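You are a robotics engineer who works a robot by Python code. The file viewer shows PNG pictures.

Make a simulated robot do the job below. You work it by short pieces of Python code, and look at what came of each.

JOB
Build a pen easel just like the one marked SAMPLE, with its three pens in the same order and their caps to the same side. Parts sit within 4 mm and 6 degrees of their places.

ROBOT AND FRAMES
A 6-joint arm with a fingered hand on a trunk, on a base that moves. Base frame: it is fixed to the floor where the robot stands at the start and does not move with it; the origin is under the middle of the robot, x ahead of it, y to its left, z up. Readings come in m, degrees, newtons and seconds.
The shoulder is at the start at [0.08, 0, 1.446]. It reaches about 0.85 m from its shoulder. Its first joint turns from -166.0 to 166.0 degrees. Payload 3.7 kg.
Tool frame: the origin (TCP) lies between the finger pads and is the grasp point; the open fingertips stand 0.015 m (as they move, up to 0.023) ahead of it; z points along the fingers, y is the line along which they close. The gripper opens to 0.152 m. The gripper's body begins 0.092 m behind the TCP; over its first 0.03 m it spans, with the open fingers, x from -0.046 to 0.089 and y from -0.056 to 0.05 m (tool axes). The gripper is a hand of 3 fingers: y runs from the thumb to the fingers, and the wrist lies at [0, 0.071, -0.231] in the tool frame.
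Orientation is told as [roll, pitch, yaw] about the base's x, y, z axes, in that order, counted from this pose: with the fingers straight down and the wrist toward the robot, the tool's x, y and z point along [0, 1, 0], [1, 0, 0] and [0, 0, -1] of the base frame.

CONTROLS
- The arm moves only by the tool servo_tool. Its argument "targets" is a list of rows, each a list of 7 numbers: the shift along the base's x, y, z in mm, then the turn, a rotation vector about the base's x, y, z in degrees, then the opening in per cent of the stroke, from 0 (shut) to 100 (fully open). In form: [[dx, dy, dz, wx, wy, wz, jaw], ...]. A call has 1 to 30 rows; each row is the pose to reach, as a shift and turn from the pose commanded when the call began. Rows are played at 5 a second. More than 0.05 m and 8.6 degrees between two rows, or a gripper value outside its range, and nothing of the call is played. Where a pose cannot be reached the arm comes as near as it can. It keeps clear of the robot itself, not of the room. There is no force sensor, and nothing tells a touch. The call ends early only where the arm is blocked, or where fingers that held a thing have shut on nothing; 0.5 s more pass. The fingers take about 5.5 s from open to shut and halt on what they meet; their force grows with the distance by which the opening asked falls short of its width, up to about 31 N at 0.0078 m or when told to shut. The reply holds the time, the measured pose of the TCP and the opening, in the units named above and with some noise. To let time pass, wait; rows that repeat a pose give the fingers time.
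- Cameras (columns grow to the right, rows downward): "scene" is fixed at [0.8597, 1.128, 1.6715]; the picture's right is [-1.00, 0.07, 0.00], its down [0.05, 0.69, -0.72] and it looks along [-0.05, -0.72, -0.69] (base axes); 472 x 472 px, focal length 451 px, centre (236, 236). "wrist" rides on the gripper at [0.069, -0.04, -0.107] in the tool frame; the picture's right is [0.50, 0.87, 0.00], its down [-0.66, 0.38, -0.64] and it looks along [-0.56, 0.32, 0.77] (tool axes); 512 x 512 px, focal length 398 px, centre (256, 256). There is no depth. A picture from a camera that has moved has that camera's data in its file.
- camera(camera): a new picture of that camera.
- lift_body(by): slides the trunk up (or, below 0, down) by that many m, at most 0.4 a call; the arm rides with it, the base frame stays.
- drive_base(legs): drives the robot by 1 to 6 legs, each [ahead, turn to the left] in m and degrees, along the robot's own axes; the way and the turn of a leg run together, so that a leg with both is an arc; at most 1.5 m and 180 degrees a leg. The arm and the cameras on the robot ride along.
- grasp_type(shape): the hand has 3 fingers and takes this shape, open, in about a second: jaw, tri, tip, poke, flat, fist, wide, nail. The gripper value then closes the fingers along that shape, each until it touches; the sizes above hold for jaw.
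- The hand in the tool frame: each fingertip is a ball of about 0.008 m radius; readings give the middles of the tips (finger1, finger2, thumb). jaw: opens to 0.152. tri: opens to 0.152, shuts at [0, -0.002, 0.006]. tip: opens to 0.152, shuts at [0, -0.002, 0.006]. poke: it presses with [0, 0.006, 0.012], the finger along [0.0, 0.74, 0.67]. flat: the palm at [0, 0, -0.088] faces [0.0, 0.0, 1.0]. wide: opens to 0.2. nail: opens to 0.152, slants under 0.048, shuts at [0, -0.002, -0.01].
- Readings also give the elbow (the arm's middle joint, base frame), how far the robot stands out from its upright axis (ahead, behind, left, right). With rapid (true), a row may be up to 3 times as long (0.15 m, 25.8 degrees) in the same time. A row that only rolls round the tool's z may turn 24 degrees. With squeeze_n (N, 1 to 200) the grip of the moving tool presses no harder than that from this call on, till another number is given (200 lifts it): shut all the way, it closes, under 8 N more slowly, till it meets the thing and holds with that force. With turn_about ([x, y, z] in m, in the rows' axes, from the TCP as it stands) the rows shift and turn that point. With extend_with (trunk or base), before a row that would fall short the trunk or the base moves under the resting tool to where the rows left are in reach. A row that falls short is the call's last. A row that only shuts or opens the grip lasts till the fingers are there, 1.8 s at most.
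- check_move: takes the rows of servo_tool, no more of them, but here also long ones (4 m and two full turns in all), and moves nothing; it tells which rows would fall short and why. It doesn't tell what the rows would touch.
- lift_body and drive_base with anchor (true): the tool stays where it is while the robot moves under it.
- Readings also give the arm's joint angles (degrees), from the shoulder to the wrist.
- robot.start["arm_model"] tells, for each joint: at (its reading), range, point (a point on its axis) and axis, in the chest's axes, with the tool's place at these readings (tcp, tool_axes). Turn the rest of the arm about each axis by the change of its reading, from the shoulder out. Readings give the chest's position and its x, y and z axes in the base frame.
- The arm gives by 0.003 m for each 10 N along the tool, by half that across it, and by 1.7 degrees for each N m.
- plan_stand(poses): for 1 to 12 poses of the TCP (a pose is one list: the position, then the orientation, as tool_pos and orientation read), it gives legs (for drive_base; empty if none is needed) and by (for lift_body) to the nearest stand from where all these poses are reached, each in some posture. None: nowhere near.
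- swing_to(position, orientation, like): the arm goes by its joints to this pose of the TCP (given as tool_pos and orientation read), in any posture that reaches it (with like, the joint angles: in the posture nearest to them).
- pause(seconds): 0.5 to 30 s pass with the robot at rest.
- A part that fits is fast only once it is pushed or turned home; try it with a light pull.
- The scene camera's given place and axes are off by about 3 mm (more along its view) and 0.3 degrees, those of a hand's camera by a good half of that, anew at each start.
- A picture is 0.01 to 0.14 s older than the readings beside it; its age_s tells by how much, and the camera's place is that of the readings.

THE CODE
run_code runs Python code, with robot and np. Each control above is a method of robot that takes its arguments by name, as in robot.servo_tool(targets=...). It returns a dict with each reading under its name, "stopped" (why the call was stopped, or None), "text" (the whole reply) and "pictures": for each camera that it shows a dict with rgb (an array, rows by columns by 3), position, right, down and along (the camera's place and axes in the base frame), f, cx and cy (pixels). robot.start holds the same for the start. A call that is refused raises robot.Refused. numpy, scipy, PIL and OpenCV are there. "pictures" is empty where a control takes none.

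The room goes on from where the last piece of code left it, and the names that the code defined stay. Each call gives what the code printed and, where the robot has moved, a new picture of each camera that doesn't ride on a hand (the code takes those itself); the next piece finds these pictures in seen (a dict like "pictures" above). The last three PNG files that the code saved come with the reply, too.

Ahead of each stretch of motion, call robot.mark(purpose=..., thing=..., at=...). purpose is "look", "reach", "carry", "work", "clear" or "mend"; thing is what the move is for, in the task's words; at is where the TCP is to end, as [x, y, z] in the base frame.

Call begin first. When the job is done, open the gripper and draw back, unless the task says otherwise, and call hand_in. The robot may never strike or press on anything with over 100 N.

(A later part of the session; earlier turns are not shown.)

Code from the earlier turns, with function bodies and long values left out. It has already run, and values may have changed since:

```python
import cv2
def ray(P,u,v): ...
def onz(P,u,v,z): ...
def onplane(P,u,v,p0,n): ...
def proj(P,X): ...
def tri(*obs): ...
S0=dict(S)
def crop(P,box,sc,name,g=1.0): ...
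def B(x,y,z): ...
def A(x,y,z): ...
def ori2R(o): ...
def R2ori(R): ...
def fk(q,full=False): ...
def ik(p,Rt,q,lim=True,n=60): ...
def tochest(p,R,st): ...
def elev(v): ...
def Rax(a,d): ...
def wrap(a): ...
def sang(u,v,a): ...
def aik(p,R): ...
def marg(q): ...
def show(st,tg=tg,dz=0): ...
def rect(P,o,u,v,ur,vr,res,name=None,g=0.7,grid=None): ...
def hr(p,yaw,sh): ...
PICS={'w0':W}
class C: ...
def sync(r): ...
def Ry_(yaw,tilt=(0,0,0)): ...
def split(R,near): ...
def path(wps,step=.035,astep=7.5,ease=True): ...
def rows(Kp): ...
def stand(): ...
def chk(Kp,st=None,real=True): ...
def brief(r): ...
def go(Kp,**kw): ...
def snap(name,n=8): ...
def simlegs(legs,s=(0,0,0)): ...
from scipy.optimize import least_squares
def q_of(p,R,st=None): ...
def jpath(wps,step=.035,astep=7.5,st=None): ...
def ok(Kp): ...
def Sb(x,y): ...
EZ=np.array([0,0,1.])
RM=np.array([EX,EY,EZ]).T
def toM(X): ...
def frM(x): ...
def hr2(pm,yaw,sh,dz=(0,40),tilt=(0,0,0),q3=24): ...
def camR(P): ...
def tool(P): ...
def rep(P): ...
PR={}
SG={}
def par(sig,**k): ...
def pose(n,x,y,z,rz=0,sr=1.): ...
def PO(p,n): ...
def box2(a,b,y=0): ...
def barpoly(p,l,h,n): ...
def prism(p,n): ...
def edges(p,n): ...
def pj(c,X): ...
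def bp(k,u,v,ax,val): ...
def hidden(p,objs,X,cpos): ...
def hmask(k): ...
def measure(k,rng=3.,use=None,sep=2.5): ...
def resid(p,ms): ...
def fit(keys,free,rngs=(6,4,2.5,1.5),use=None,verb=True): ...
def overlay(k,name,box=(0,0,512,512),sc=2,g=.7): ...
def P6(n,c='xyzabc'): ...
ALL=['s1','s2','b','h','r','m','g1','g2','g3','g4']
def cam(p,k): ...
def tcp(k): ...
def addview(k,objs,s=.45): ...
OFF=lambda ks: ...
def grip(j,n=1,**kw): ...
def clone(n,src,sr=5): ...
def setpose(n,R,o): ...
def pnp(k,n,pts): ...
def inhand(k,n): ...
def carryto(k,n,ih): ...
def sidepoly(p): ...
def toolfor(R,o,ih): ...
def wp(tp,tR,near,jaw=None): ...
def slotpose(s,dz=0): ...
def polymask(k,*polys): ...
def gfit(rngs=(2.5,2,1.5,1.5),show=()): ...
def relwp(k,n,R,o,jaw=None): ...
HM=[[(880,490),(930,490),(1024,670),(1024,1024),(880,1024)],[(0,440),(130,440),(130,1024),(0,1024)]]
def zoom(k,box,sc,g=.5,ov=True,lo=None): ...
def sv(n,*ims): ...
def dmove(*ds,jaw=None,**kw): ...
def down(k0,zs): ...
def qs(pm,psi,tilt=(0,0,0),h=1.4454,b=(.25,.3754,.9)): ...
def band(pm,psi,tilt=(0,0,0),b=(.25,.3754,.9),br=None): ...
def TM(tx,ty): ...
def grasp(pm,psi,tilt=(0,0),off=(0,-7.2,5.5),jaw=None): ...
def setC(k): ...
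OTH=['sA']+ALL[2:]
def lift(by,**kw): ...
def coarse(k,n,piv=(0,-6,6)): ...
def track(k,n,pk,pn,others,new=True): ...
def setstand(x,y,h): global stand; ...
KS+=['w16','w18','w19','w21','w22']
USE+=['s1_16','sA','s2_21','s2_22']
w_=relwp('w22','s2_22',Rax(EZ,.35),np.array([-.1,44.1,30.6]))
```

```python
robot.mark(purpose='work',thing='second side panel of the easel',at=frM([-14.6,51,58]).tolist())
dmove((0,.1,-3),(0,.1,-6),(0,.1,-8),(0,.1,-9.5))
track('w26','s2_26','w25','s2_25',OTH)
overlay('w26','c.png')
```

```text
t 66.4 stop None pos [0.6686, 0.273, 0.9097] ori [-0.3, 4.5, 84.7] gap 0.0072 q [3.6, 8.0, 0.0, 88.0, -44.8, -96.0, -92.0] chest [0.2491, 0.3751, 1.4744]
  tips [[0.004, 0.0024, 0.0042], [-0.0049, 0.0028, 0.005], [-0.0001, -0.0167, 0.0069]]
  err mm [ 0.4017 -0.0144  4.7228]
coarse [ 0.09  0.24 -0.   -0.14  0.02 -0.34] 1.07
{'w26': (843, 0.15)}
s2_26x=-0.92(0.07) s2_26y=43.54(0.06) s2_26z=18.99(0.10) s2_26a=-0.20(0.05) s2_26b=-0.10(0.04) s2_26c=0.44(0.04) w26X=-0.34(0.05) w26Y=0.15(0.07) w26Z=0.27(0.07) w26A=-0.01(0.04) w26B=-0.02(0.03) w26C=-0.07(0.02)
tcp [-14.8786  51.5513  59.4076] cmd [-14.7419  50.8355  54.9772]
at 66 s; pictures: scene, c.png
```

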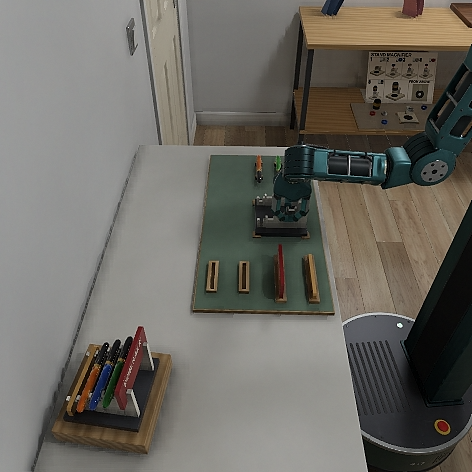

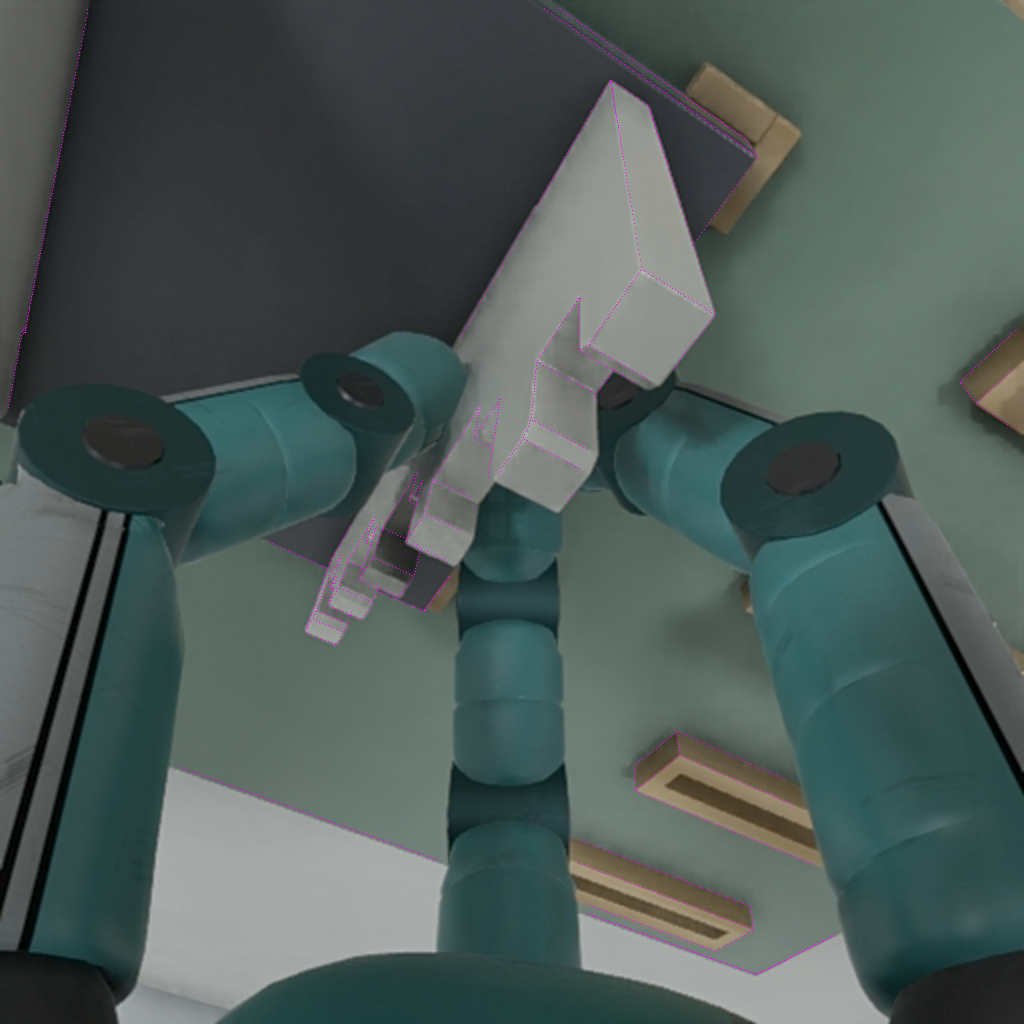

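```python
def rectM(k,z,xr,yr,res=.25,g=.7,grid=10):
    xs=np.arange(xr[0],xr[1],res);ys=np.arange(yr[1],yr[0],-res)
    X=np.stack(np.broadcast_arrays(xs[None],ys[:,None],z),-1)
    m=(pj(cam(PR,k),X) if isinstance(k,str) else proj(k,frM(X))).astype(np.float32)-.5
    im=cv2.remap(PICS[k]['rgb'] if isinstance(k,str) else k['rgb'],m[...,0],m[...,1],cv2.INTER_CUBIC);im=(255*(im/255.)**g).astype(np.uint8);ov=im.copy()
    for a in np.arange(xr[0],xr[1],grid):cv2.line(ov,(int((a-xr[0])/res),0),(int((a-xr[0])/res),9999),(0,255,255),1)
    for a in np.arange(yr[0],yr[1],grid):cv2.line(ov,(0,int((yr[1]-a)/res)),(9999,int((yr[1]-a)/res)),(0,255,255),1)
    im=cv2.addWeighted(im,.8,ov,.2,0)
    for a in np.arange(xr[0],xr[1],grid):cv2.putText(im,'%d'%a,(int((a-xr[0])/res)+2,12),0,.4,(255,255,0),1)
    for a in np.arange(yr[0],yr[1],grid):cv2.putText(im,'%d'%a,(0,int((yr[1]-a)/res)-2),0,.4,(255,255,0),1)
    return im
sv('a.png',rectM('w1',20,(-100,80),(-300,-120)),rectM('w0',20,(-100,10),(-300,-120)))
sv('b.png',rectM(S0,20,(-100,80),(-300,-120)),rectM('w8',20,(-30,80),(-300,-120)))
```

```text
at 66 s; pictures: a.png, b.png
```

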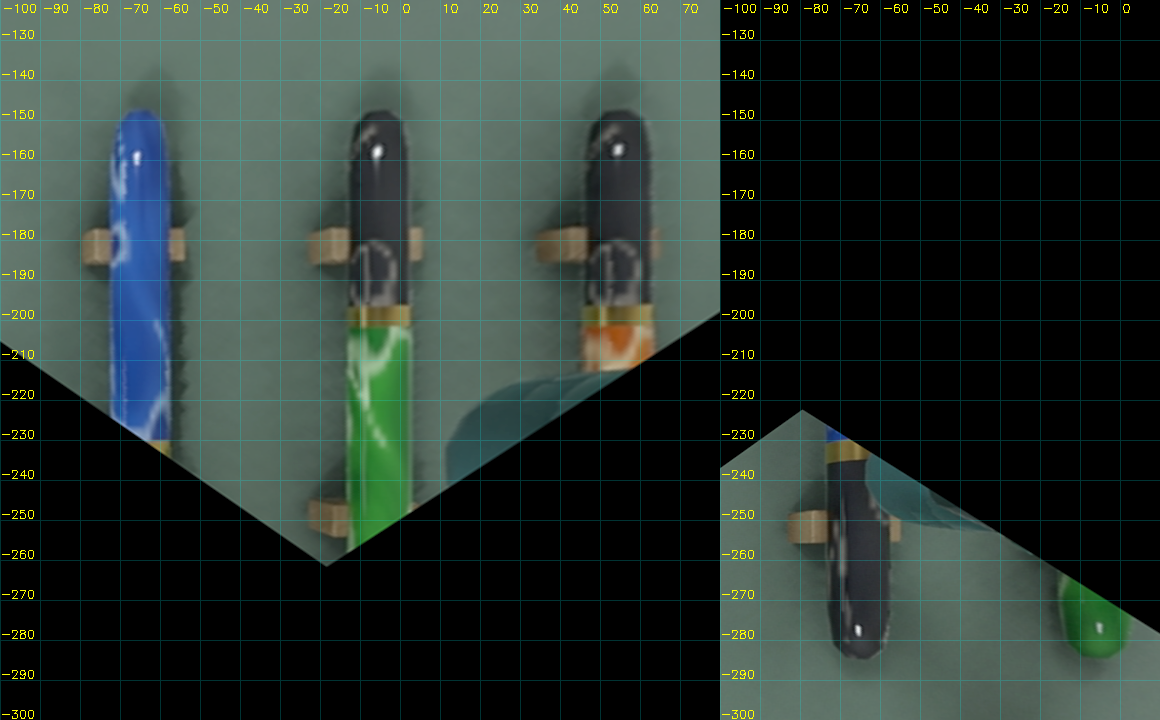

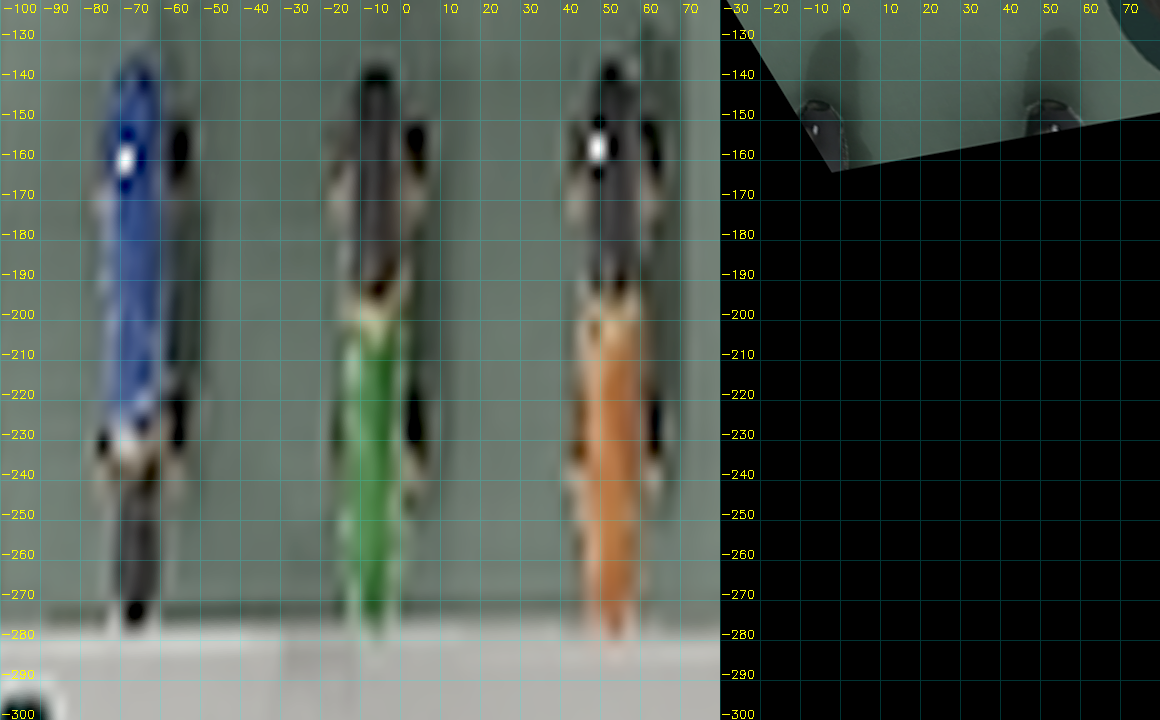

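```python
def band2(pm,psi,tilt,sh,dz):
    g=[]
    for h in np.arange(1.25,1.48,.005):
        o=True
        for d in dz:
            w=grasp(np.array(pm)+[0,0,d],psi,tilt,(0,-6,6));so=aik(*tochest(w[0],Ry_(w[1],(*w[2],0)),[sh[0]-.08,sh[1],0,h]))
            o=o and bool(so) and marg(so[0])>1 and so[0][3]>22 and (psi!=180 or so[0][6]<0) and so[0][5]<-25
        if o:g.append(h)
    return '%.3f-%.3f'%(g[0],g[-1]) if g else '     -     '
st2=[('yel',[-66,213,25],180,(0,-4),(0,45)),('yelP',[52,0,39],180,(0,-4),(0,50)),('org',[54.7,-215.6,20],0,(0,-10),(0,12)),('orgP',[30,0,52],180,(0,-15),(0,50)),('blu',[-65,-215.6,20],180,(0,-8),(0,60)),('grn',[-5,-215.6,20],0,(0,-10),(0,12)),('grnP',[-22,0,84],180,(0,-10),(0,40)),('red',[9,213,54],180,(0,-4),(0,60)),('redP',[-50,0,122],180,(0,-4),(0,35))]
for sx_ in(.2,.24,.28):
    shs=[(sx_,y) for y in(-.02,.02,.06,.1,.14)];print('     ',shs)
    for n,pm,psi,t,dz in st2:print('%5s'%n,'   '.join(band2(pm,psi,t,sh,dz) for sh in shs))
```

```text
[(0.2, -0.02), (0.2, 0.02), (0.2, 0.06), (0.2, 0.1), (0.2, 0.14)]
  yel 1.250-1.280   1.250-1.365   1.250-1.420   1.250-1.465   1.250-1.475
 yelP 1.250-1.455   1.250-1.475   1.250-1.475   1.250-1.475   1.250-1.475
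  org 1.375-1.375   1.375-1.375   1.370-1.370        -             -     
 orgP 1.250-1.475   1.250-1.475   1.250-1.475   1.250-1.475   1.250-1.475
  blu 1.310-1.475        -             -             -             -     
  grn 1.445-1.475   1.445-1.475   1.445-1.470   1.440-1.460   1.425-1.445
 grnP 1.250-1.475   1.250-1.475   1.250-1.475   1.250-1.475   1.250-1.475
  red      -        1.250-1.265   1.250-1.355   1.250-1.410   1.250-1.455
 redP 1.250-1.475   1.255-1.475   1.265-1.475   1.275-1.475   1.280-1.475
      [(0.24, -0.02), (0.24, 0.02), (0.24, 0.06), (0.24, 0.1), (0.24, 0.14)]
  yel 1.250-1.340   1.250-1.410   1.250-1.460   1.250-1.475   1.250-1.475
 yelP 1.250-1.475   1.250-1.475   1.250-1.475   1.250-1.475   1.250-1.475
  org 1.425-1.445   1.430-1.445   1.425-1.440   1.415-1.430   1.405-1.415
 orgP 1.250-1.475   1.250-1.475   1.250-1.475   1.250-1.475   1.250-1.475
  blu 1.300-1.475        -             -             -             -     
  grn 1.475-1.475        -        1.475-1.475   1.470-1.475   1.460-1.475
 grnP 1.250-1.475   1.250-1.475   1.250-1.475   1.250-1.475   1.260-1.475
  red 1.250-1.250   1.250-1.355   1.250-1.415   1.250-1.465   1.250-1.475
 redP 1.275-1.475   1.290-1.475   1.300-1.475   1.305-1.475   1.310-1.475
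      [(0.28, -0.02), (0.28, 0.02), (0.28, 0.06), (0.28, 0.1), (0.28, 0.14)]
  yel 1.250-1.385   1.250-1.445   1.250-1.475   1.250-1.475   1.250-1.475
 yelP 1.250-1.475   1.250-1.475   1.250-1.475   1.250-1.475   1.250-1.475
  org 1.465-1.475   1.465-1.475   1.460-1.475   1.455-1.475   1.445-1.475
 orgP 1.250-1.475   1.250-1.475   1.250-1.475   1.250-1.475   1.250-1.475
  blu 1.300-1.475        -             -             -             -     
  grn      -             -             -             -             -     
 grnP 1.250-1.475   1.250-1.475   1.250-1.475   1.255-1.475   1.270-1.475
  red 1.250-1.335   1.250-1.410   1.250-1.465   1.250-1.475   1.250-1.475
 redP 1.310-1.475   1.315-1.475   1.325-1.475   1.330-1.475   1.330-1.475
at 66 s; pictures: none, as the robot has not moved
```

```python
st2=[('yelP',[52,0,39],180,(0,-4),(0,50)),('org10',[54.7,-215.6,20],0,(0,-10),(0,)),('org15',[54.7,-215.6,20],0,(0,-15),(0,12)),('orgP',[30,0,52],180,(0,-15),(0,50)),('blu10',[-65,-215.6,20],0,(0,-10),(0,12)),('blu15',[-65,-215.6,20],0,(0,-15),(0,12)),('bluP0',[4,0,68],0,(0,-15),(0,15)),('grn',[-5,-215.6,20],0,(0,-10),(0,12)),('grnP',[-22,0,84],180,(0,-10),(0,40)),('red',[9,213,54],180,(0,-4),(0,30)),('redP',[-50,0,122],180,(0,-4),(0,35))]
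for sx_ in(.15,.17,.19,.21,.23):
    shs=[(sx_,y) for y in(.1,.13,.16,.19)];print('     ',shs)
    for n,pm,psi,t,dz in st2:print('%5s'%n,'   '.join(band2(pm,psi,t,sh,dz) for sh in shs))
```

```text
[(0.15, 0.1), (0.15, 0.13), (0.15, 0.16), (0.15, 0.19)]
 yelP 1.250-1.455   1.250-1.465   1.250-1.470   1.335-1.475
org10      -             -             -             -     
org15      -             -             -             -     
 orgP 1.250-1.475   1.250-1.475   1.250-1.475   1.310-1.475
blu10 1.450-1.475   1.440-1.465   1.430-1.455   1.420-1.440
blu15 1.450-1.475   1.445-1.475   1.435-1.475   1.425-1.475
bluP0 1.390-1.400   1.400-1.410   1.410-1.420   1.415-1.425
  grn      -             -             -             -     
 grnP 1.250-1.475   1.250-1.475   1.260-1.475   1.345-1.475
  red 1.250-1.315   1.250-1.365   1.250-1.400   1.250-1.430
 redP 1.250-1.475   1.250-1.475   1.300-1.475   1.390-1.475
      [(0.17, 0.1), (0.17, 0.13), (0.17, 0.16), (0.17, 0.19)]
 yelP 1.250-1.475   1.250-1.475   1.250-1.475   1.345-1.475
org10      -             -             -             -     
org15 1.335-1.335   1.320-1.320        -             -     
 orgP 1.250-1.475   1.250-1.475   1.250-1.475   1.315-1.475
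blu10 1.465-1.475   1.460-1.475   1.450-1.475   1.440-1.470
blu15 1.460-1.475   1.455-1.475   1.450-1.475   1.440-1.475
bluP0 1.420-1.440   1.430-1.450   1.435-1.460   1.440-1.465
  grn 1.405-1.415   1.395-1.405   1.385-1.390   1.370-1.370
 grnP 1.250-1.475   1.250-1.475   1.265-1.475   1.345-1.475
  red 1.250-1.360   1.250-1.400   1.250-1.430   1.250-1.455
 redP 1.250-1.475   1.255-1.475   1.305-1.475   1.390-1.475
      [(0.19, 0.1), (0.19, 0.13), (0.19, 0.16), (0.19, 0.19)]
 yelP 1.250-1.475   1.250-1.475   1.250-1.475   1.355-1.475
org10 1.330-1.330   1.315-1.315        -             -     
org15 1.365-1.380   1.355-1.370   1.340-1.350   1.325-1.325
 orgP 1.250-1.475   1.250-1.475   1.250-1.475   1.320-1.475
blu10      -        1.470-1.475   1.465-1.475   1.455-1.475
blu15 1.475-1.475   1.470-1.475   1.460-1.475   1.450-1.475
bluP0 1.445-1.475   1.455-1.475   1.460-1.475   1.465-1.475
  grn 1.430-1.445   1.420-1.435   1.410-1.425   1.395-1.405
 grnP 1.250-1.475   1.250-1.475   1.275-1.475   1.350-1.475
  red 1.250-1.395   1.250-1.430   1.250-1.460   1.250-1.475
 redP 1.265-1.475   1.270-1.475   1.310-1.475   1.390-1.475
      [(0.21, 0.1), (0.21, 0.13), (0.21, 0.16), (0.21, 0.19)]
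 yelP 1.250-1.475   1.250-1.475   1.250-1.475   1.360-1.475
org10 1.365-1.375   1.355-1.360   1.340-1.345   1.320-1.320
org15 1.390-1.420   1.385-1.405   1.370-1.390   1.355-1.370
 orgP 1.250-1.475   1.250-1.475   1.250-1.475   1.320-1.475
blu10      -             -        1.475-1.475   1.470-1.475
blu15      -             -        1.470-1.475   1.465-1.475
bluP0 1.465-1.475   1.470-1.475        -             -     
  grn 1.445-1.475   1.440-1.465   1.430-1.455   1.420-1.435
 grnP 1.250-1.475   1.250-1.475   1.280-1.475   1.350-1.475
  red 1.250-1.425   1.250-1.460   1.250-1.475   1.250-1.475
 redP 1.285-1.475   1.290-1.475   1.315-1.475   1.390-1.475
      [(0.23, 0.1), (0.23, 0.13), (0.23, 0.16), (0.23, 0.19)]
 yelP 1.250-1.475   1.250-1.475   1.250-1.475   1.365-1.475
org10 1.395-1.415   1.385-1.400   1.370-1.385   1.355-1.365
org15 1.415-1.450   1.405-1.440   1.395-1.425   1.380-1.410
 orgP 1.250-1.475   1.250-1.475   1.250-1.475   1.325-1.475
blu10      -             -             -             -     
blu15      -             -             -        1.470-1.475
bluP0      -             -             -             -     
  grn 1.465-1.475   1.455-1.475   1.450-1.475   1.435-1.465
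 grnP 1.250-1.475   1.250-1.475   1.280-1.475   1.350-1.475
  red 1.250-1.450   1.250-1.475   1.250-1.475   1.250-1.475
 redP 1.300-1.475   1.300-1.475   1.320-1.475   1.390-1.475
at 66 s; pictures: none, as the robot has not moved
```

```python
so=least_squares(lambda v:simlegs([[-.05,v[1]],[v[0],0],[-.05,-v[1]-.9]],(.25,.3754,.9))[-1,:2]-[.117,.15],[-.2,70]);print(so.x)
legs=[[-.05,so.x[1]],[so.x[0],0],[-.05,-so.x[1]-.9]]
hp=[-55,175,125]
for s_ in simlegs(legs,(.25,.3754,.9))[9::20]:print(s_.round(2),qs(hp,150,h=1.473,b=s_))
y_,t_=split(C.R,C.yaw)
K1=np.vstack([np.r_[C.p+[0,0,.002],y_,t_[:2],0],np.r_[C.p+[0,0,.002],y_,t_[:2],22]])
sav=(C.p.copy(),C.R.copy(),C.yaw,C.jaw);setC(K1[-1])
K2=path([(frM([-14,50,128]),86,(0,0),34),(frM([-25,90,132]),105,(0,0),34),(frM(hp),144.5,(0,0),34)],step=.022)
C.p,C.R,C.yaw,C.jaw=sav
Kp=np.vstack([K1,K2]);print(ok(Kp));print(toM(Kp[:,:3]).round(0).tolist())
```

```text
[-0.1797 70.561 ]
[ 0.24  0.37 15.01] [   5   -3  117  -27  -84 -139]
[ 0.22  0.36 43.24] [  39    2  111  -25  -82 -144]
[ 0.21  0.35 71.46] [  68    9  102  -24  -79 -144]
[ 0.19  0.28 71.46] [  58   14   95  -29  -82 -134]
[ 0.17  0.21 71.46] [  50   22   84  -33  -83 -125]
[ 0.15  0.17 57.17] [  29   25   78  -35  -84 -119]
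[ 0.14  0.15 28.58] [  -5   27   75  -37  -86 -114]
[ 0.12  0.15 -0.  ] [ -37   34   63  -38  -84 -108]
True
[[-15.0, 51.0, 57.0], [-15.0, 51.0, 57.0], [-15.0, 51.0, 67.0], [-14.0, 50.0, 87.0], [-14.0, 50.0, 108.0], [-14.0, 50.0, 128.0], [-18.0, 64.0, 131.0], [-22.0, 79.0, 132.0], [-26.0, 93.0, 132.0], [-31.0, 108.0, 132.0], [-36.0, 123.0, 131.0], [-41.0, 138.0, 130.0], [-46.0, 153.0, 129.0], [-52.0, 167.0, 126.0], [-55.0, 175.0, 125.0]]
at 66 s; pictures: scene
```

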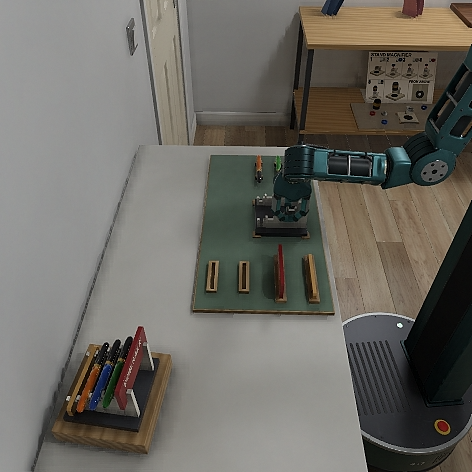

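```python
robot.mark(purpose='clear',thing='second side panel of the easel',at=frM(hp).tolist())
r=go(Kp)
if not r['stopped']:
    snap('w27')
    robot.mark(purpose='reach',thing='yellow front rail of the easel',at=frM(hp).tolist())
    r=robot.drive_base(legs=[[float(a),float(b)] for a,b in legs],anchor=True);sync(r);brief(r);print(r['robot x, y, heading'],r['stands out'])
    P=snap('w28');rep(P)
    clone('sB','s2_26');OTH=['sA','sB']+ALL[2:];USE+=['sB']
    for k in('w27','w28'):
        addview(k,OTH);polymask(k,*HM);fit([k],OFF([k]),(5,3,2,1.5),USE)
    overlay('w28','c.png')
```

```text
t 70.7 stop None pos [0.6397, 0.4013, 0.9751] ori [0.3, 0.2, 144.8] gap 0.051 q [-13.9, -4.8, 0.0, 118.9, -30.0, -86.4, -135.4] chest [0.2496, 0.3748, 1.4743]
  tips [[0.0291, 0.0161, 0.0066], [-0.0303, 0.0168, 0.0061], [0.0007, -0.0341, 0.006]]
  err mm [-0.3262  0.8341  0.1   ]
t 95.5 stop None pos [0.647, 0.3859, 0.9746] ori [0.0, 0.1, 143.0] gap 0.051 q [-36.5, 32.9, 0.0, 64.5, -38.2, -84.9, -107.8] chest [0.1209, 0.1477, 1.4738]
  tips [[0.0291, 0.0161, 0.0066], [-0.0303, 0.0168, 0.0061], [0.0007, -0.0341, 0.006]]
[0.1173, 0.1497, -0.3] [0.589, 0.268, 0.346, 0.304]
tool M [-48.7662 162.4134 124.9405] yaw 143.0 tilt [ 0.0118 -0.1397] err [-2.104   1.2438  0.3405]
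{'w27': (597, 0.18)}
w27X=-0.83(0.08) w27Y=-0.44(0.11) w27Z=1.05(0.11) w27A=0.03(0.05) w27B=0.08(0.04) w27C=-0.14(0.03)
{'w28': (523, 0.17)}
w28X=0.00(0.09) w28Y=-0.60(0.11) w28Z=0.72(0.12) w28A=0.01(0.05) w28B=-0.00(0.04) w28C=-0.15(0.03)
at 95 s; pictures: scene, c.png
```

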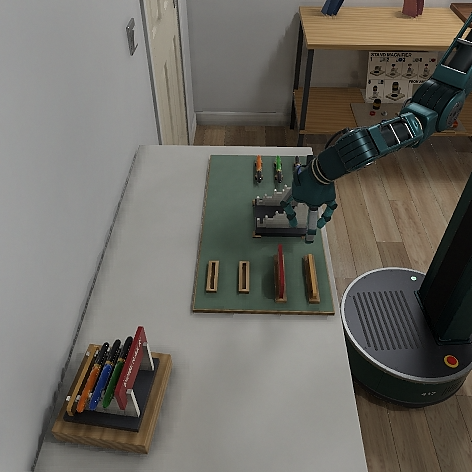

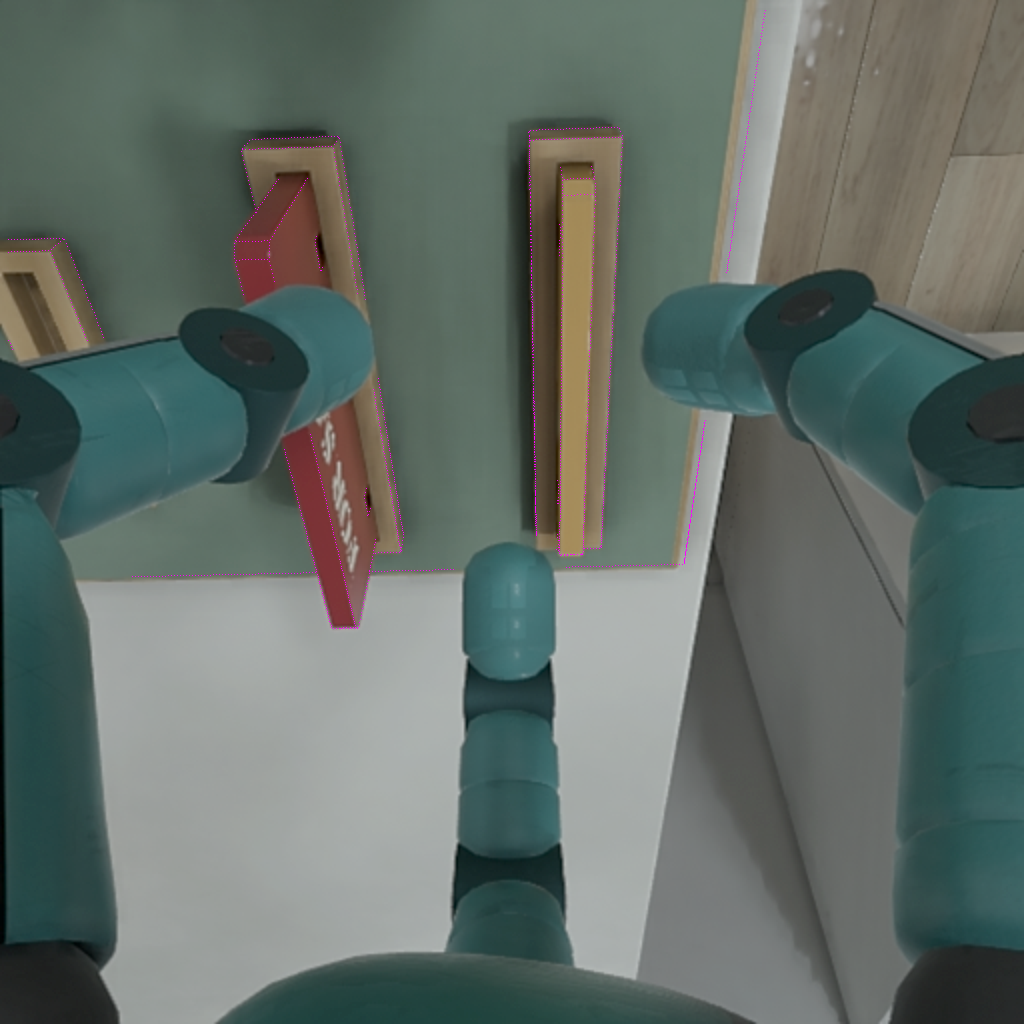

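```python
setstand(.1195,.1485,-.3)
KS+=['w27','w28'];gfit(show=P6('r')+P6('h')+['rl','rh','rt2','hl','hh','ht','mz','Gh']+OFF(['w28']))
C.p=frM(tcp('w28')[0]);C.R=RM@tcp('w28')[1];C.yaw=143
g_=grasp([PR['rx'],213.3,25],180.15,(0,-4),(0,-5.2,5.8),24)
Kp=path([(g_[0]+[0,0,.03],g_[1],g_[2],24),g_],step=.016,astep=6)
chk(Kp[-1:],real=False)
if ok(Kp):
    robot.mark(purpose='reach',thing='yellow front rail of the easel',at=Kp[-1,:3].tolist())
    go(Kp);snap('w29');addview('w29',OTH);polymask('w29',*HM)
    fit(['w29'],OFF(['w29']),(7,5,3,2,1.5),USE);print(tcp('w29')[0],toM(C.p));overlay('w29','c.png')
```

```text
{'w1': (657, 0.12), 'w2': (970, 0.15), 'w3': (713, 0.16), 'w4': (661, 0.16), 'w5': (844, 0.18), 'w6': (1084, 0.21), 'w7': (979, 0.18), 'w8': (614, 0.17), 'w16': (661, 0.13), 'w18': (692, 0.12), 'w19': (794, 0.16), 'w21': (743, 0.14), 'w22': (942, 0.15), 'w27': (596, 0.13), 'w28': (529, 0.15)}
cx=-1.29 cy=1.63 cz=-1.65 ca=0.18 cb=-0.04 cc=0.08 ck=-0.00 cf=0.13 rx=-65.38 ry=213.27 rz=5.00 ra=0.00 rb=0.30 rc=0.16 hx=9.62 hy=213.58 hz=7.00 ha=0.00 hb=-0.00 hc=0.16 rl=64.95 rh=24.60 rt2=8.14 hl=64.54 hh=54.78 ht=7.84 mz=5.74 Gh=9.25 w28X=0.20 w28Y=-0.34 w28Z=0.37 w28A=-0.00 w28B=-0.02 w28C=-0.11
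[  0.628   0.44    0.88  174.65   -0.383  -3.982  24.   ] (array([ -42.,   32.,   44.,  -41.,  -51., -114.]), np.float64(42.5))
t 97.9 stop None pos [0.6267, 0.4407, 0.8801] ori [0.0, 4.2, 174.8] gap 0.0361 q [-42.1, 31.3, 0.0, 45.3, -40.7, -51.0, -114.2] chest [0.121, 0.1477, 1.4738]
  tips [[0.0229, 0.0127, 0.006], [-0.0224, 0.0122, 0.006], [0.0, -0.0272, 0.0062]]
  err mm [-1.1019  0.5936 -0.3231]
{'w29': (278, 0.21)}
w29X=0.21(0.03) w29Y=0.29(0.05) w29Z=0.45(0.10) w29A=-0.04(0.05) w29B=0.02(0.05) w29C=-0.05(0.03)
[-71.4477 214.3099  30.8472] [-70.9675 213.2864  30.4231]
at 98 s; pictures: scene, c.png
```

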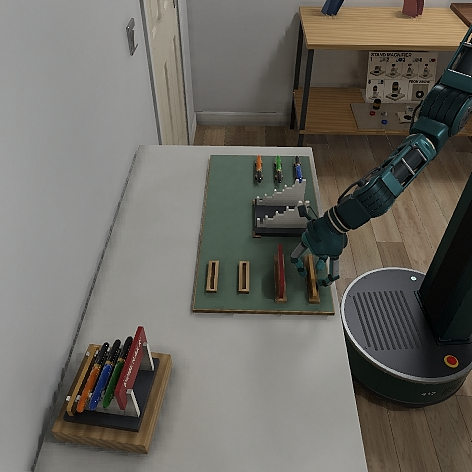

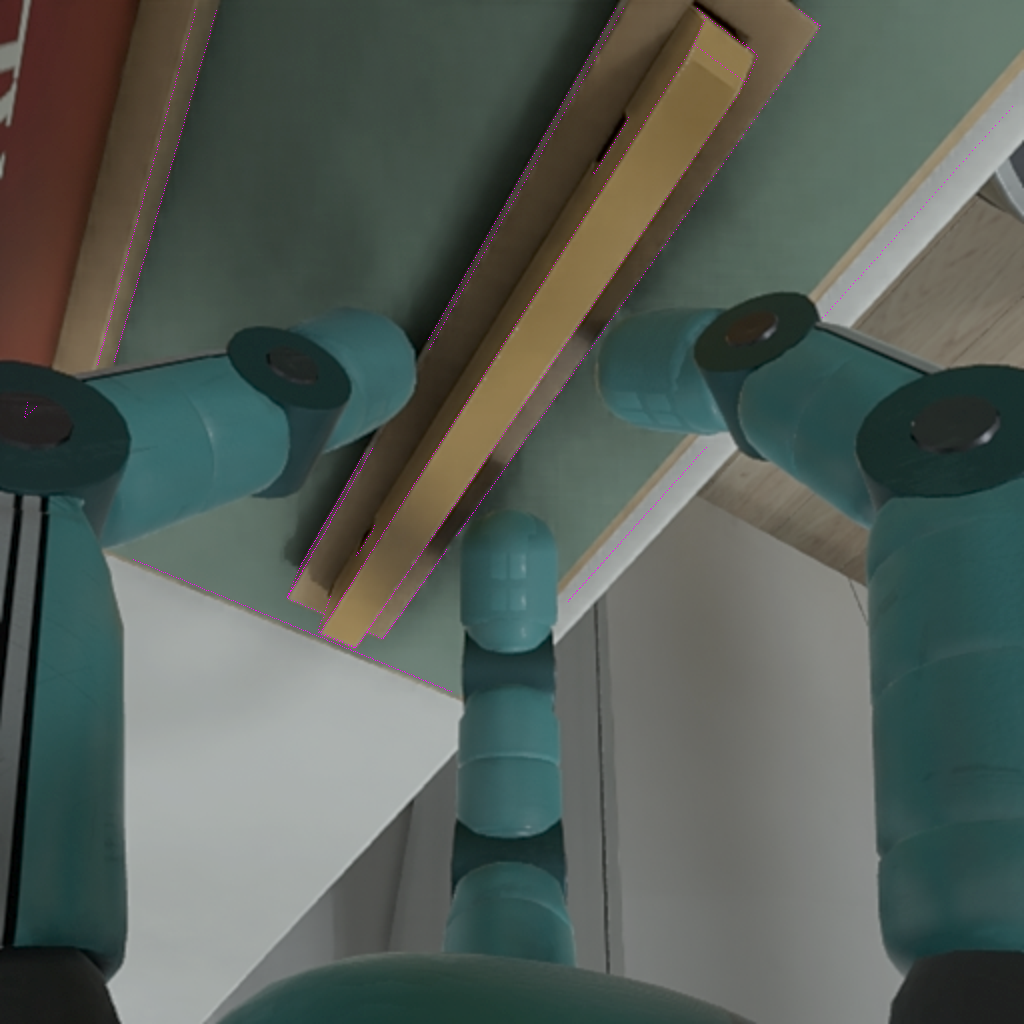

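```python
par(1,cr=5.5);par(.5,bnw=4.4)
def barpoly(p,l,h,n):
    s=p['sp'];w=p['bnw'];c=p['cr'];d=c*(1-np.sqrt(.5))
    return np.array([(-l,0),(-l,h-c),(-l+d,h-d),(-l+c,h),(l-c,h),(l-d,h-d),(l,h-c),(l,0),(s+w,0),(s+w,n),(s-w,n),(s-w,0),(-s+w,0),(-s+w,n),(-s-w,n),(-s-w,0)])
dmove((.4,-.8,-.9,20),(.4,-.8,-.9,0),squeeze_n=13)
track('w30','r_30','w29','r',[o for o in OTH if o!='r']);overlay('w30','c.png')
```

```text
t 100.0 stop None pos [0.6268, 0.4404, 0.8793] ori [0.0, 4.2, 174.8] gap 0.0073 q [-41.9, 31.3, 0.0, 45.1, -40.8, -50.6, -114.0] chest [0.1209, 0.1478, 1.4738]
  tips [[0.0062, 0.0046, 0.0045], [-0.0062, 0.004, 0.0035], [0.0004, -0.0159, 0.0074]]
  err mm [-1.3233  1.1283 -0.2231]
coarse [-3.38 -0.93  0.18 -0.09 -0.08 -1.66] 0.9
{'w30': (285, 0.18)}
r_30x=-65.15(0.19) r_30y=210.81(0.27) r_30z=2.53(0.90) r_30a=-4.19(0.57) r_30b=-0.34(0.37) r_30c=1.00(0.13) w30X=1.04(0.04) w30Y=-0.24(0.07) w30Z=0.51(0.10) w30A=-0.02(0.05) w30B=-0.00(0.06) w30C=0.01(0.03)
tcp [-71.1438 213.357   29.4881] cmd [-70.5675 212.4864  29.5231]
at 100 s; pictures: scene, c.png
```

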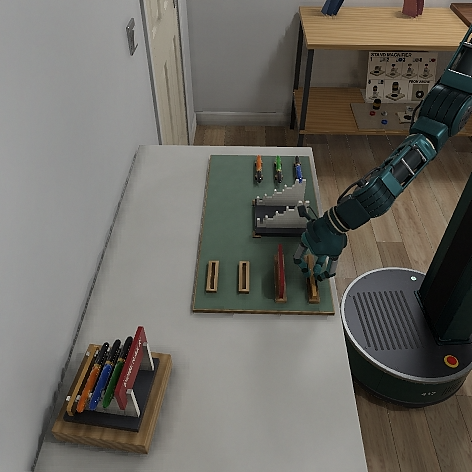

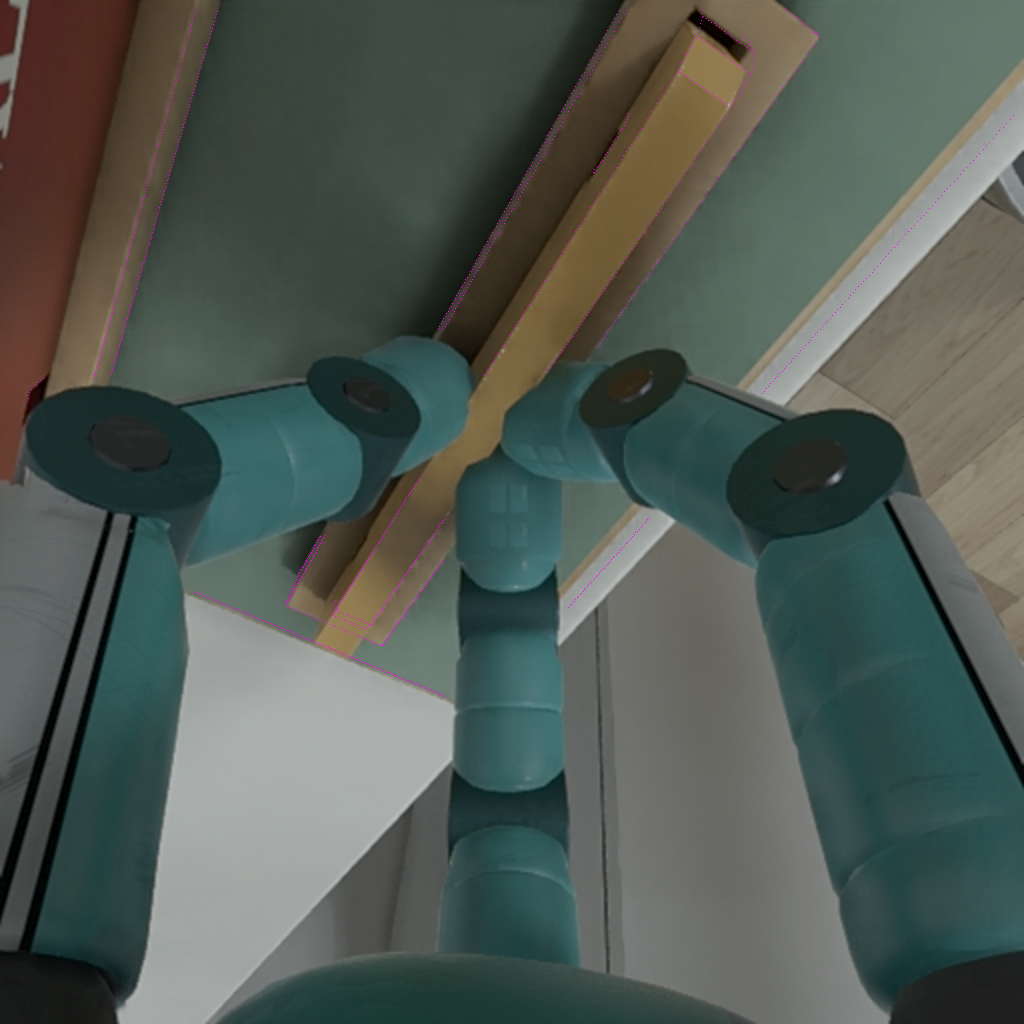

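```python
robot.mark(purpose='carry',thing='yellow front rail of the easel',at=frM([47,-1,44]).tolist())
dmove((0,0,4),(0,0,11),(0,0,19),(0,0,29),(0,0,38))
snap('w31');rep(PICS['w31']);crop(PICS['w31'],(0,0,512,512),2,'c.png',.6)
```

```text
t 101.4 stop None pos [0.6277, 0.4408, 0.9174] ori [-0.1, 4.2, 174.8] gap 0.0073 q [-42.0, 28.5, 0.0, 58.7, -36.1, -59.1, -122.2] chest [0.1209, 0.1477, 1.4738]
  tips [[0.0062, 0.0046, 0.0045], [-0.0062, 0.004, 0.0035], [0.0004, -0.0159, 0.0074]]
  err mm [-0.4233  1.5283 -0.1231]
tool M [-72.396  214.7291  67.0872] yaw 174.79 tilt [-0.3524 -4.2001] err [-1.8286  2.2428 -0.436 ]
at 101 s; pictures: scene, c.png
```

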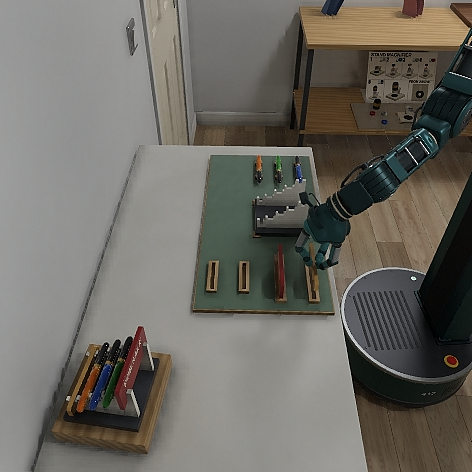

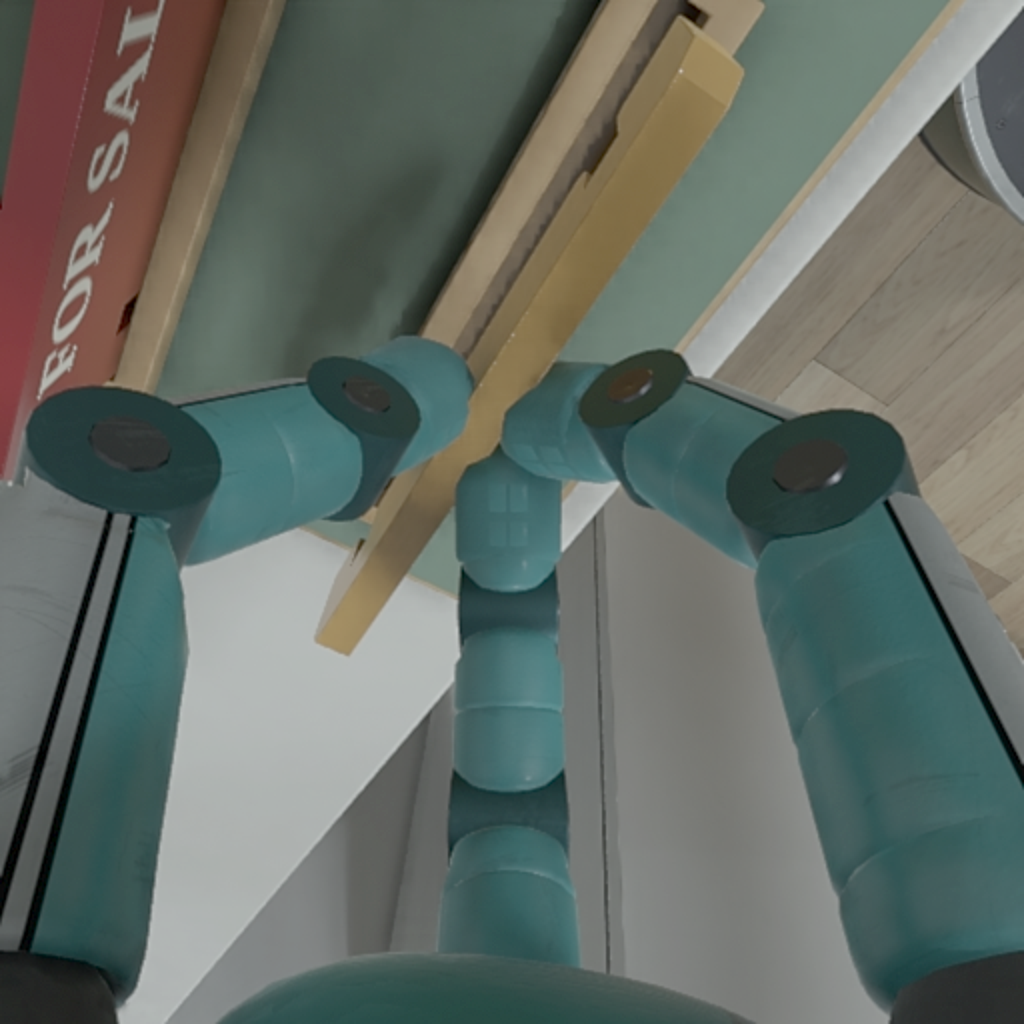

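```python
OT2=[o for o in OTH if o!='r']
PR['rz']=6.0;PR['rh']=23.7;SG['rz']=(6.0,.5);PR['hz']=6.0;PR['hh']=55.8;PR['rl']=64.5;PR['rt2']=7.8;SG['rh']=(24,1.5)
fit(['w1','w2','w3','w4','w5','w21','w22','w27','w28','w29'],['cr','rl','rh','rt2','rn','hn','hl','hh','ht']+P6('r','xybc')+P6('h','xybc')+OFF(['w29']),(3,2,2,1.5),USE)
addview('w31',['r_31']+OT2,.7);polymask('w31',*HM);carryto('w31','r_31',inhand('w29','r'))
l,h,c=PR['rl'],PR['rh'],PR['cr'];d=c*.293
pnp('w31','r_31',[((-l,0,3.9),(679,15)),((-l+c,h,3.9),(681,70)),((-l+c,h,-3.9),(727,107)),((-l+d,h-d,3.9),(698,37)),((-l+d,h-d,-3.9),(745,70)),((l-c,h,3.9),(314,640)),((l-c,h,-3.9),(349,656)),((-49.4,PR['rn'],3.9),(617,133)),((-40.6,PR['rn'],3.9),(592,176))])
sv('a.png',zoom('w29',(280,0,390,110),5,.6),zoom('w31',(280,0,390,110),5,.6))
sv('b.png',zoom('w29',(140,230,250,340),5,.6),zoom('w31',(140,230,250,340),5,.6))
```

```text
{'w1': (663, 0.12), 'w2': (964, 0.15), 'w3': (701, 0.16), 'w4': (647, 0.16), 'w5': (843, 0.18), 'w21': (744, 0.14), 'w22': (939, 0.15), 'w27': (587, 0.14), 'w28': (521, 0.13), 'w29': (301, 0.12)}
cr=4.18(0.06) rl=65.05(0.14) rh=24.47(0.18) rt2=8.02(0.04) rn=11.53(0.51) hn=13.91(0.19) hl=64.82(0.07) hh=55.82(0.08) ht=7.79(0.05) rx=-65.19(0.14) ry=213.47(0.18) rb=-0.06(0.34) rc=0.18(0.03) hx=9.63(0.07) hy=213.81(0.08) hb=-0.04(0.08) hc=0.15(0.03) w29X=0.16(0.03) w29Y=0.30(0.08) w29Z=0.55(0.10) w29A=-0.03(0.06) w29B=-0.02(0.06) w29C=-0.02(0.03)
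pnp [-65.2595 215.6686  41.4877   1.9138  -0.2307  -0.3995] 3.449460436069245
at 101 s; pictures: a.png, b.png
```

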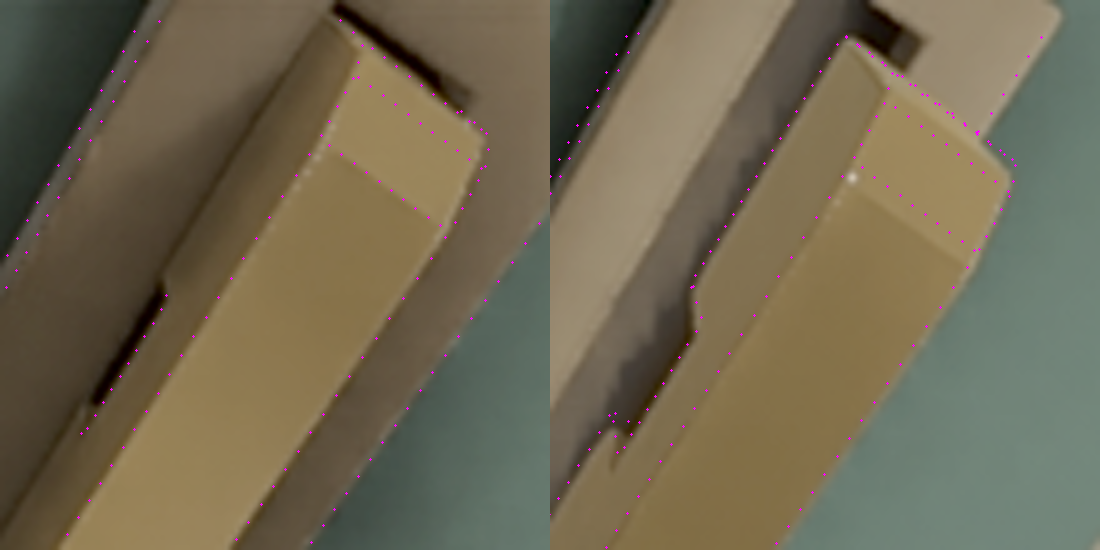

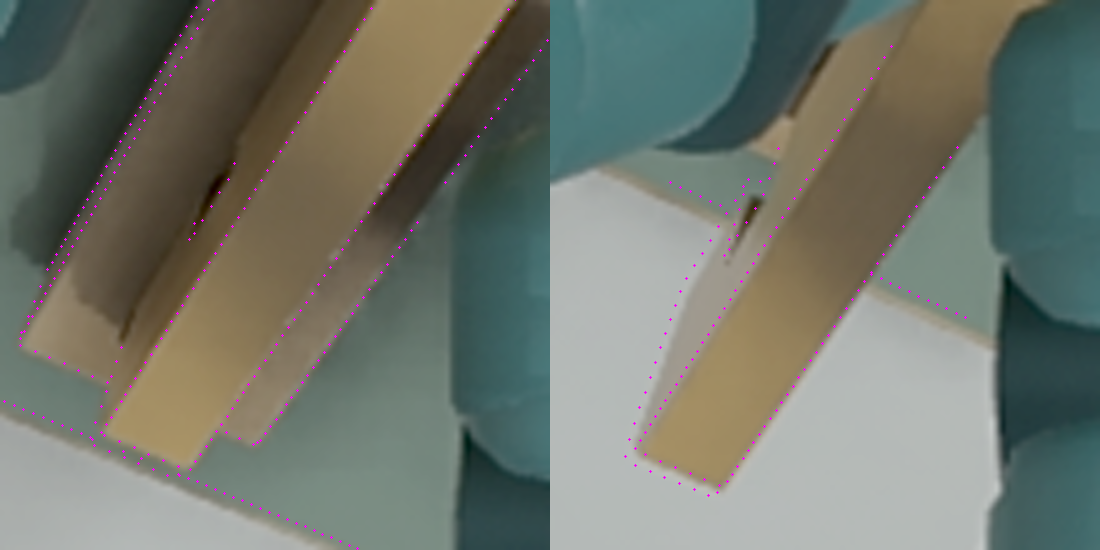

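```python
par(.5,cr=4.0)
def barpoly(p,l,h,n):
    s=p['sp'];w=p['bnw'];c=p['cr']
    return np.array([(-l,0),(-l,h-c),(-l+c,h),(l-c,h),(l,h-c),(l,0),(s+w,0),(s+w,n),(s-w,n),(s-w,0),(-s+w,0),(-s+w,n),(-s-w,n),(-s-w,0)])
PR['rn']=12.3
fit(['w1','w2','w3','w4','w5','w21','w22','w27','w28','w29'],['cr','rl','rh','rt2','rn','hn','hl','hh','ht']+P6('r','xybc')+P6('h','xybc')+OFF(['w29']),(3,2,2,1.5),USE)
fit(['w31'],OFF(['w31']),(7,5,3,2,1.5),USE)
carryto('w31','r_31',inhand('w29','r'))
l,h,c=PR['rl'],PR['rh'],PR['cr']
RP=[((-l,0,3.9),(679,15)),((-l+c,h,3.9),(680,72)),((-l+c,h,-3.9),(727,107)),((-l,h-c,3.9),(694,36)),((-l,h-c,-3.9),(745,71)),((l-c,h,3.9),(314,641)),((l-c,h,-3.9),(349,656)),((-49.4,PR['rn'],3.9),(617,134)),((-40.6,PR['rn'],3.9),(585,187)),((l,0,3.9),(334,580))]
pnp('w31','r_31',RP)
fit(['w31'],P6('r_31'),(3,2,1.5),['r_31']);print(tcp('w31')[0],toM(C.p))
sv('a.png',zoom('w29',(280,0,390,110),5,.6),zoom('w31',(280,0,390,110),5,.6))
sv('b.png',zoom('w29',(140,230,250,340),5,.6),zoom('w31',(140,230,250,340),5,.6))
```

```text
{'w1': (670, 0.13), 'w2': (975, 0.15), 'w3': (708, 0.16), 'w4': (654, 0.16), 'w5': (843, 0.18), 'w21': (744, 0.14), 'w22': (942, 0.15), 'w27': (597, 0.14), 'w28': (535, 0.14), 'w29': (301, 0.11)}
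cr=4.15(0.06) rl=64.48(0.48) rh=24.44(0.17) rt2=8.02(0.04) rn=11.78(0.51) hn=13.93(0.19) hl=64.80(0.06) hh=55.83(0.08) ht=7.81(0.05) rx=-65.05(0.15) ry=212.91(0.49) rb=-0.39(0.37) rc=0.17(0.03) hx=9.62(0.07) hy=213.79(0.06) hb=-0.01(0.08) hc=0.16(0.03) w29X=0.17(0.03) w29Y=0.28(0.07) w29Z=0.56(0.10) w29A=-0.03(0.06) w29B=-0.01(0.06) w29C=-0.01(0.03)
{'w31': (102, 0.16)}
w31X=0.67(0.11) w31Y=-0.55(0.42) w31Z=0.33(0.24) w31A=-0.01(0.06) w31B=0.02(0.06) w31C=0.01(0.04)
pnp [-64.4178 214.7304  44.1831   0.6592   0.0172  -0.069 ] 1.9695183039597168
{'w31': (205, 0.14)}
r_31x=-64.68(0.07) r_31y=214.54(0.21) r_31z=44.24(0.44) r_31a=0.45(0.37) r_31b=0.43(0.17) r_31c=0.05(0.08)
[-71.0908 213.8008  67.5756] [-70.5675 212.4864  67.5231]
at 101 s; pictures: a.png, b.png
```

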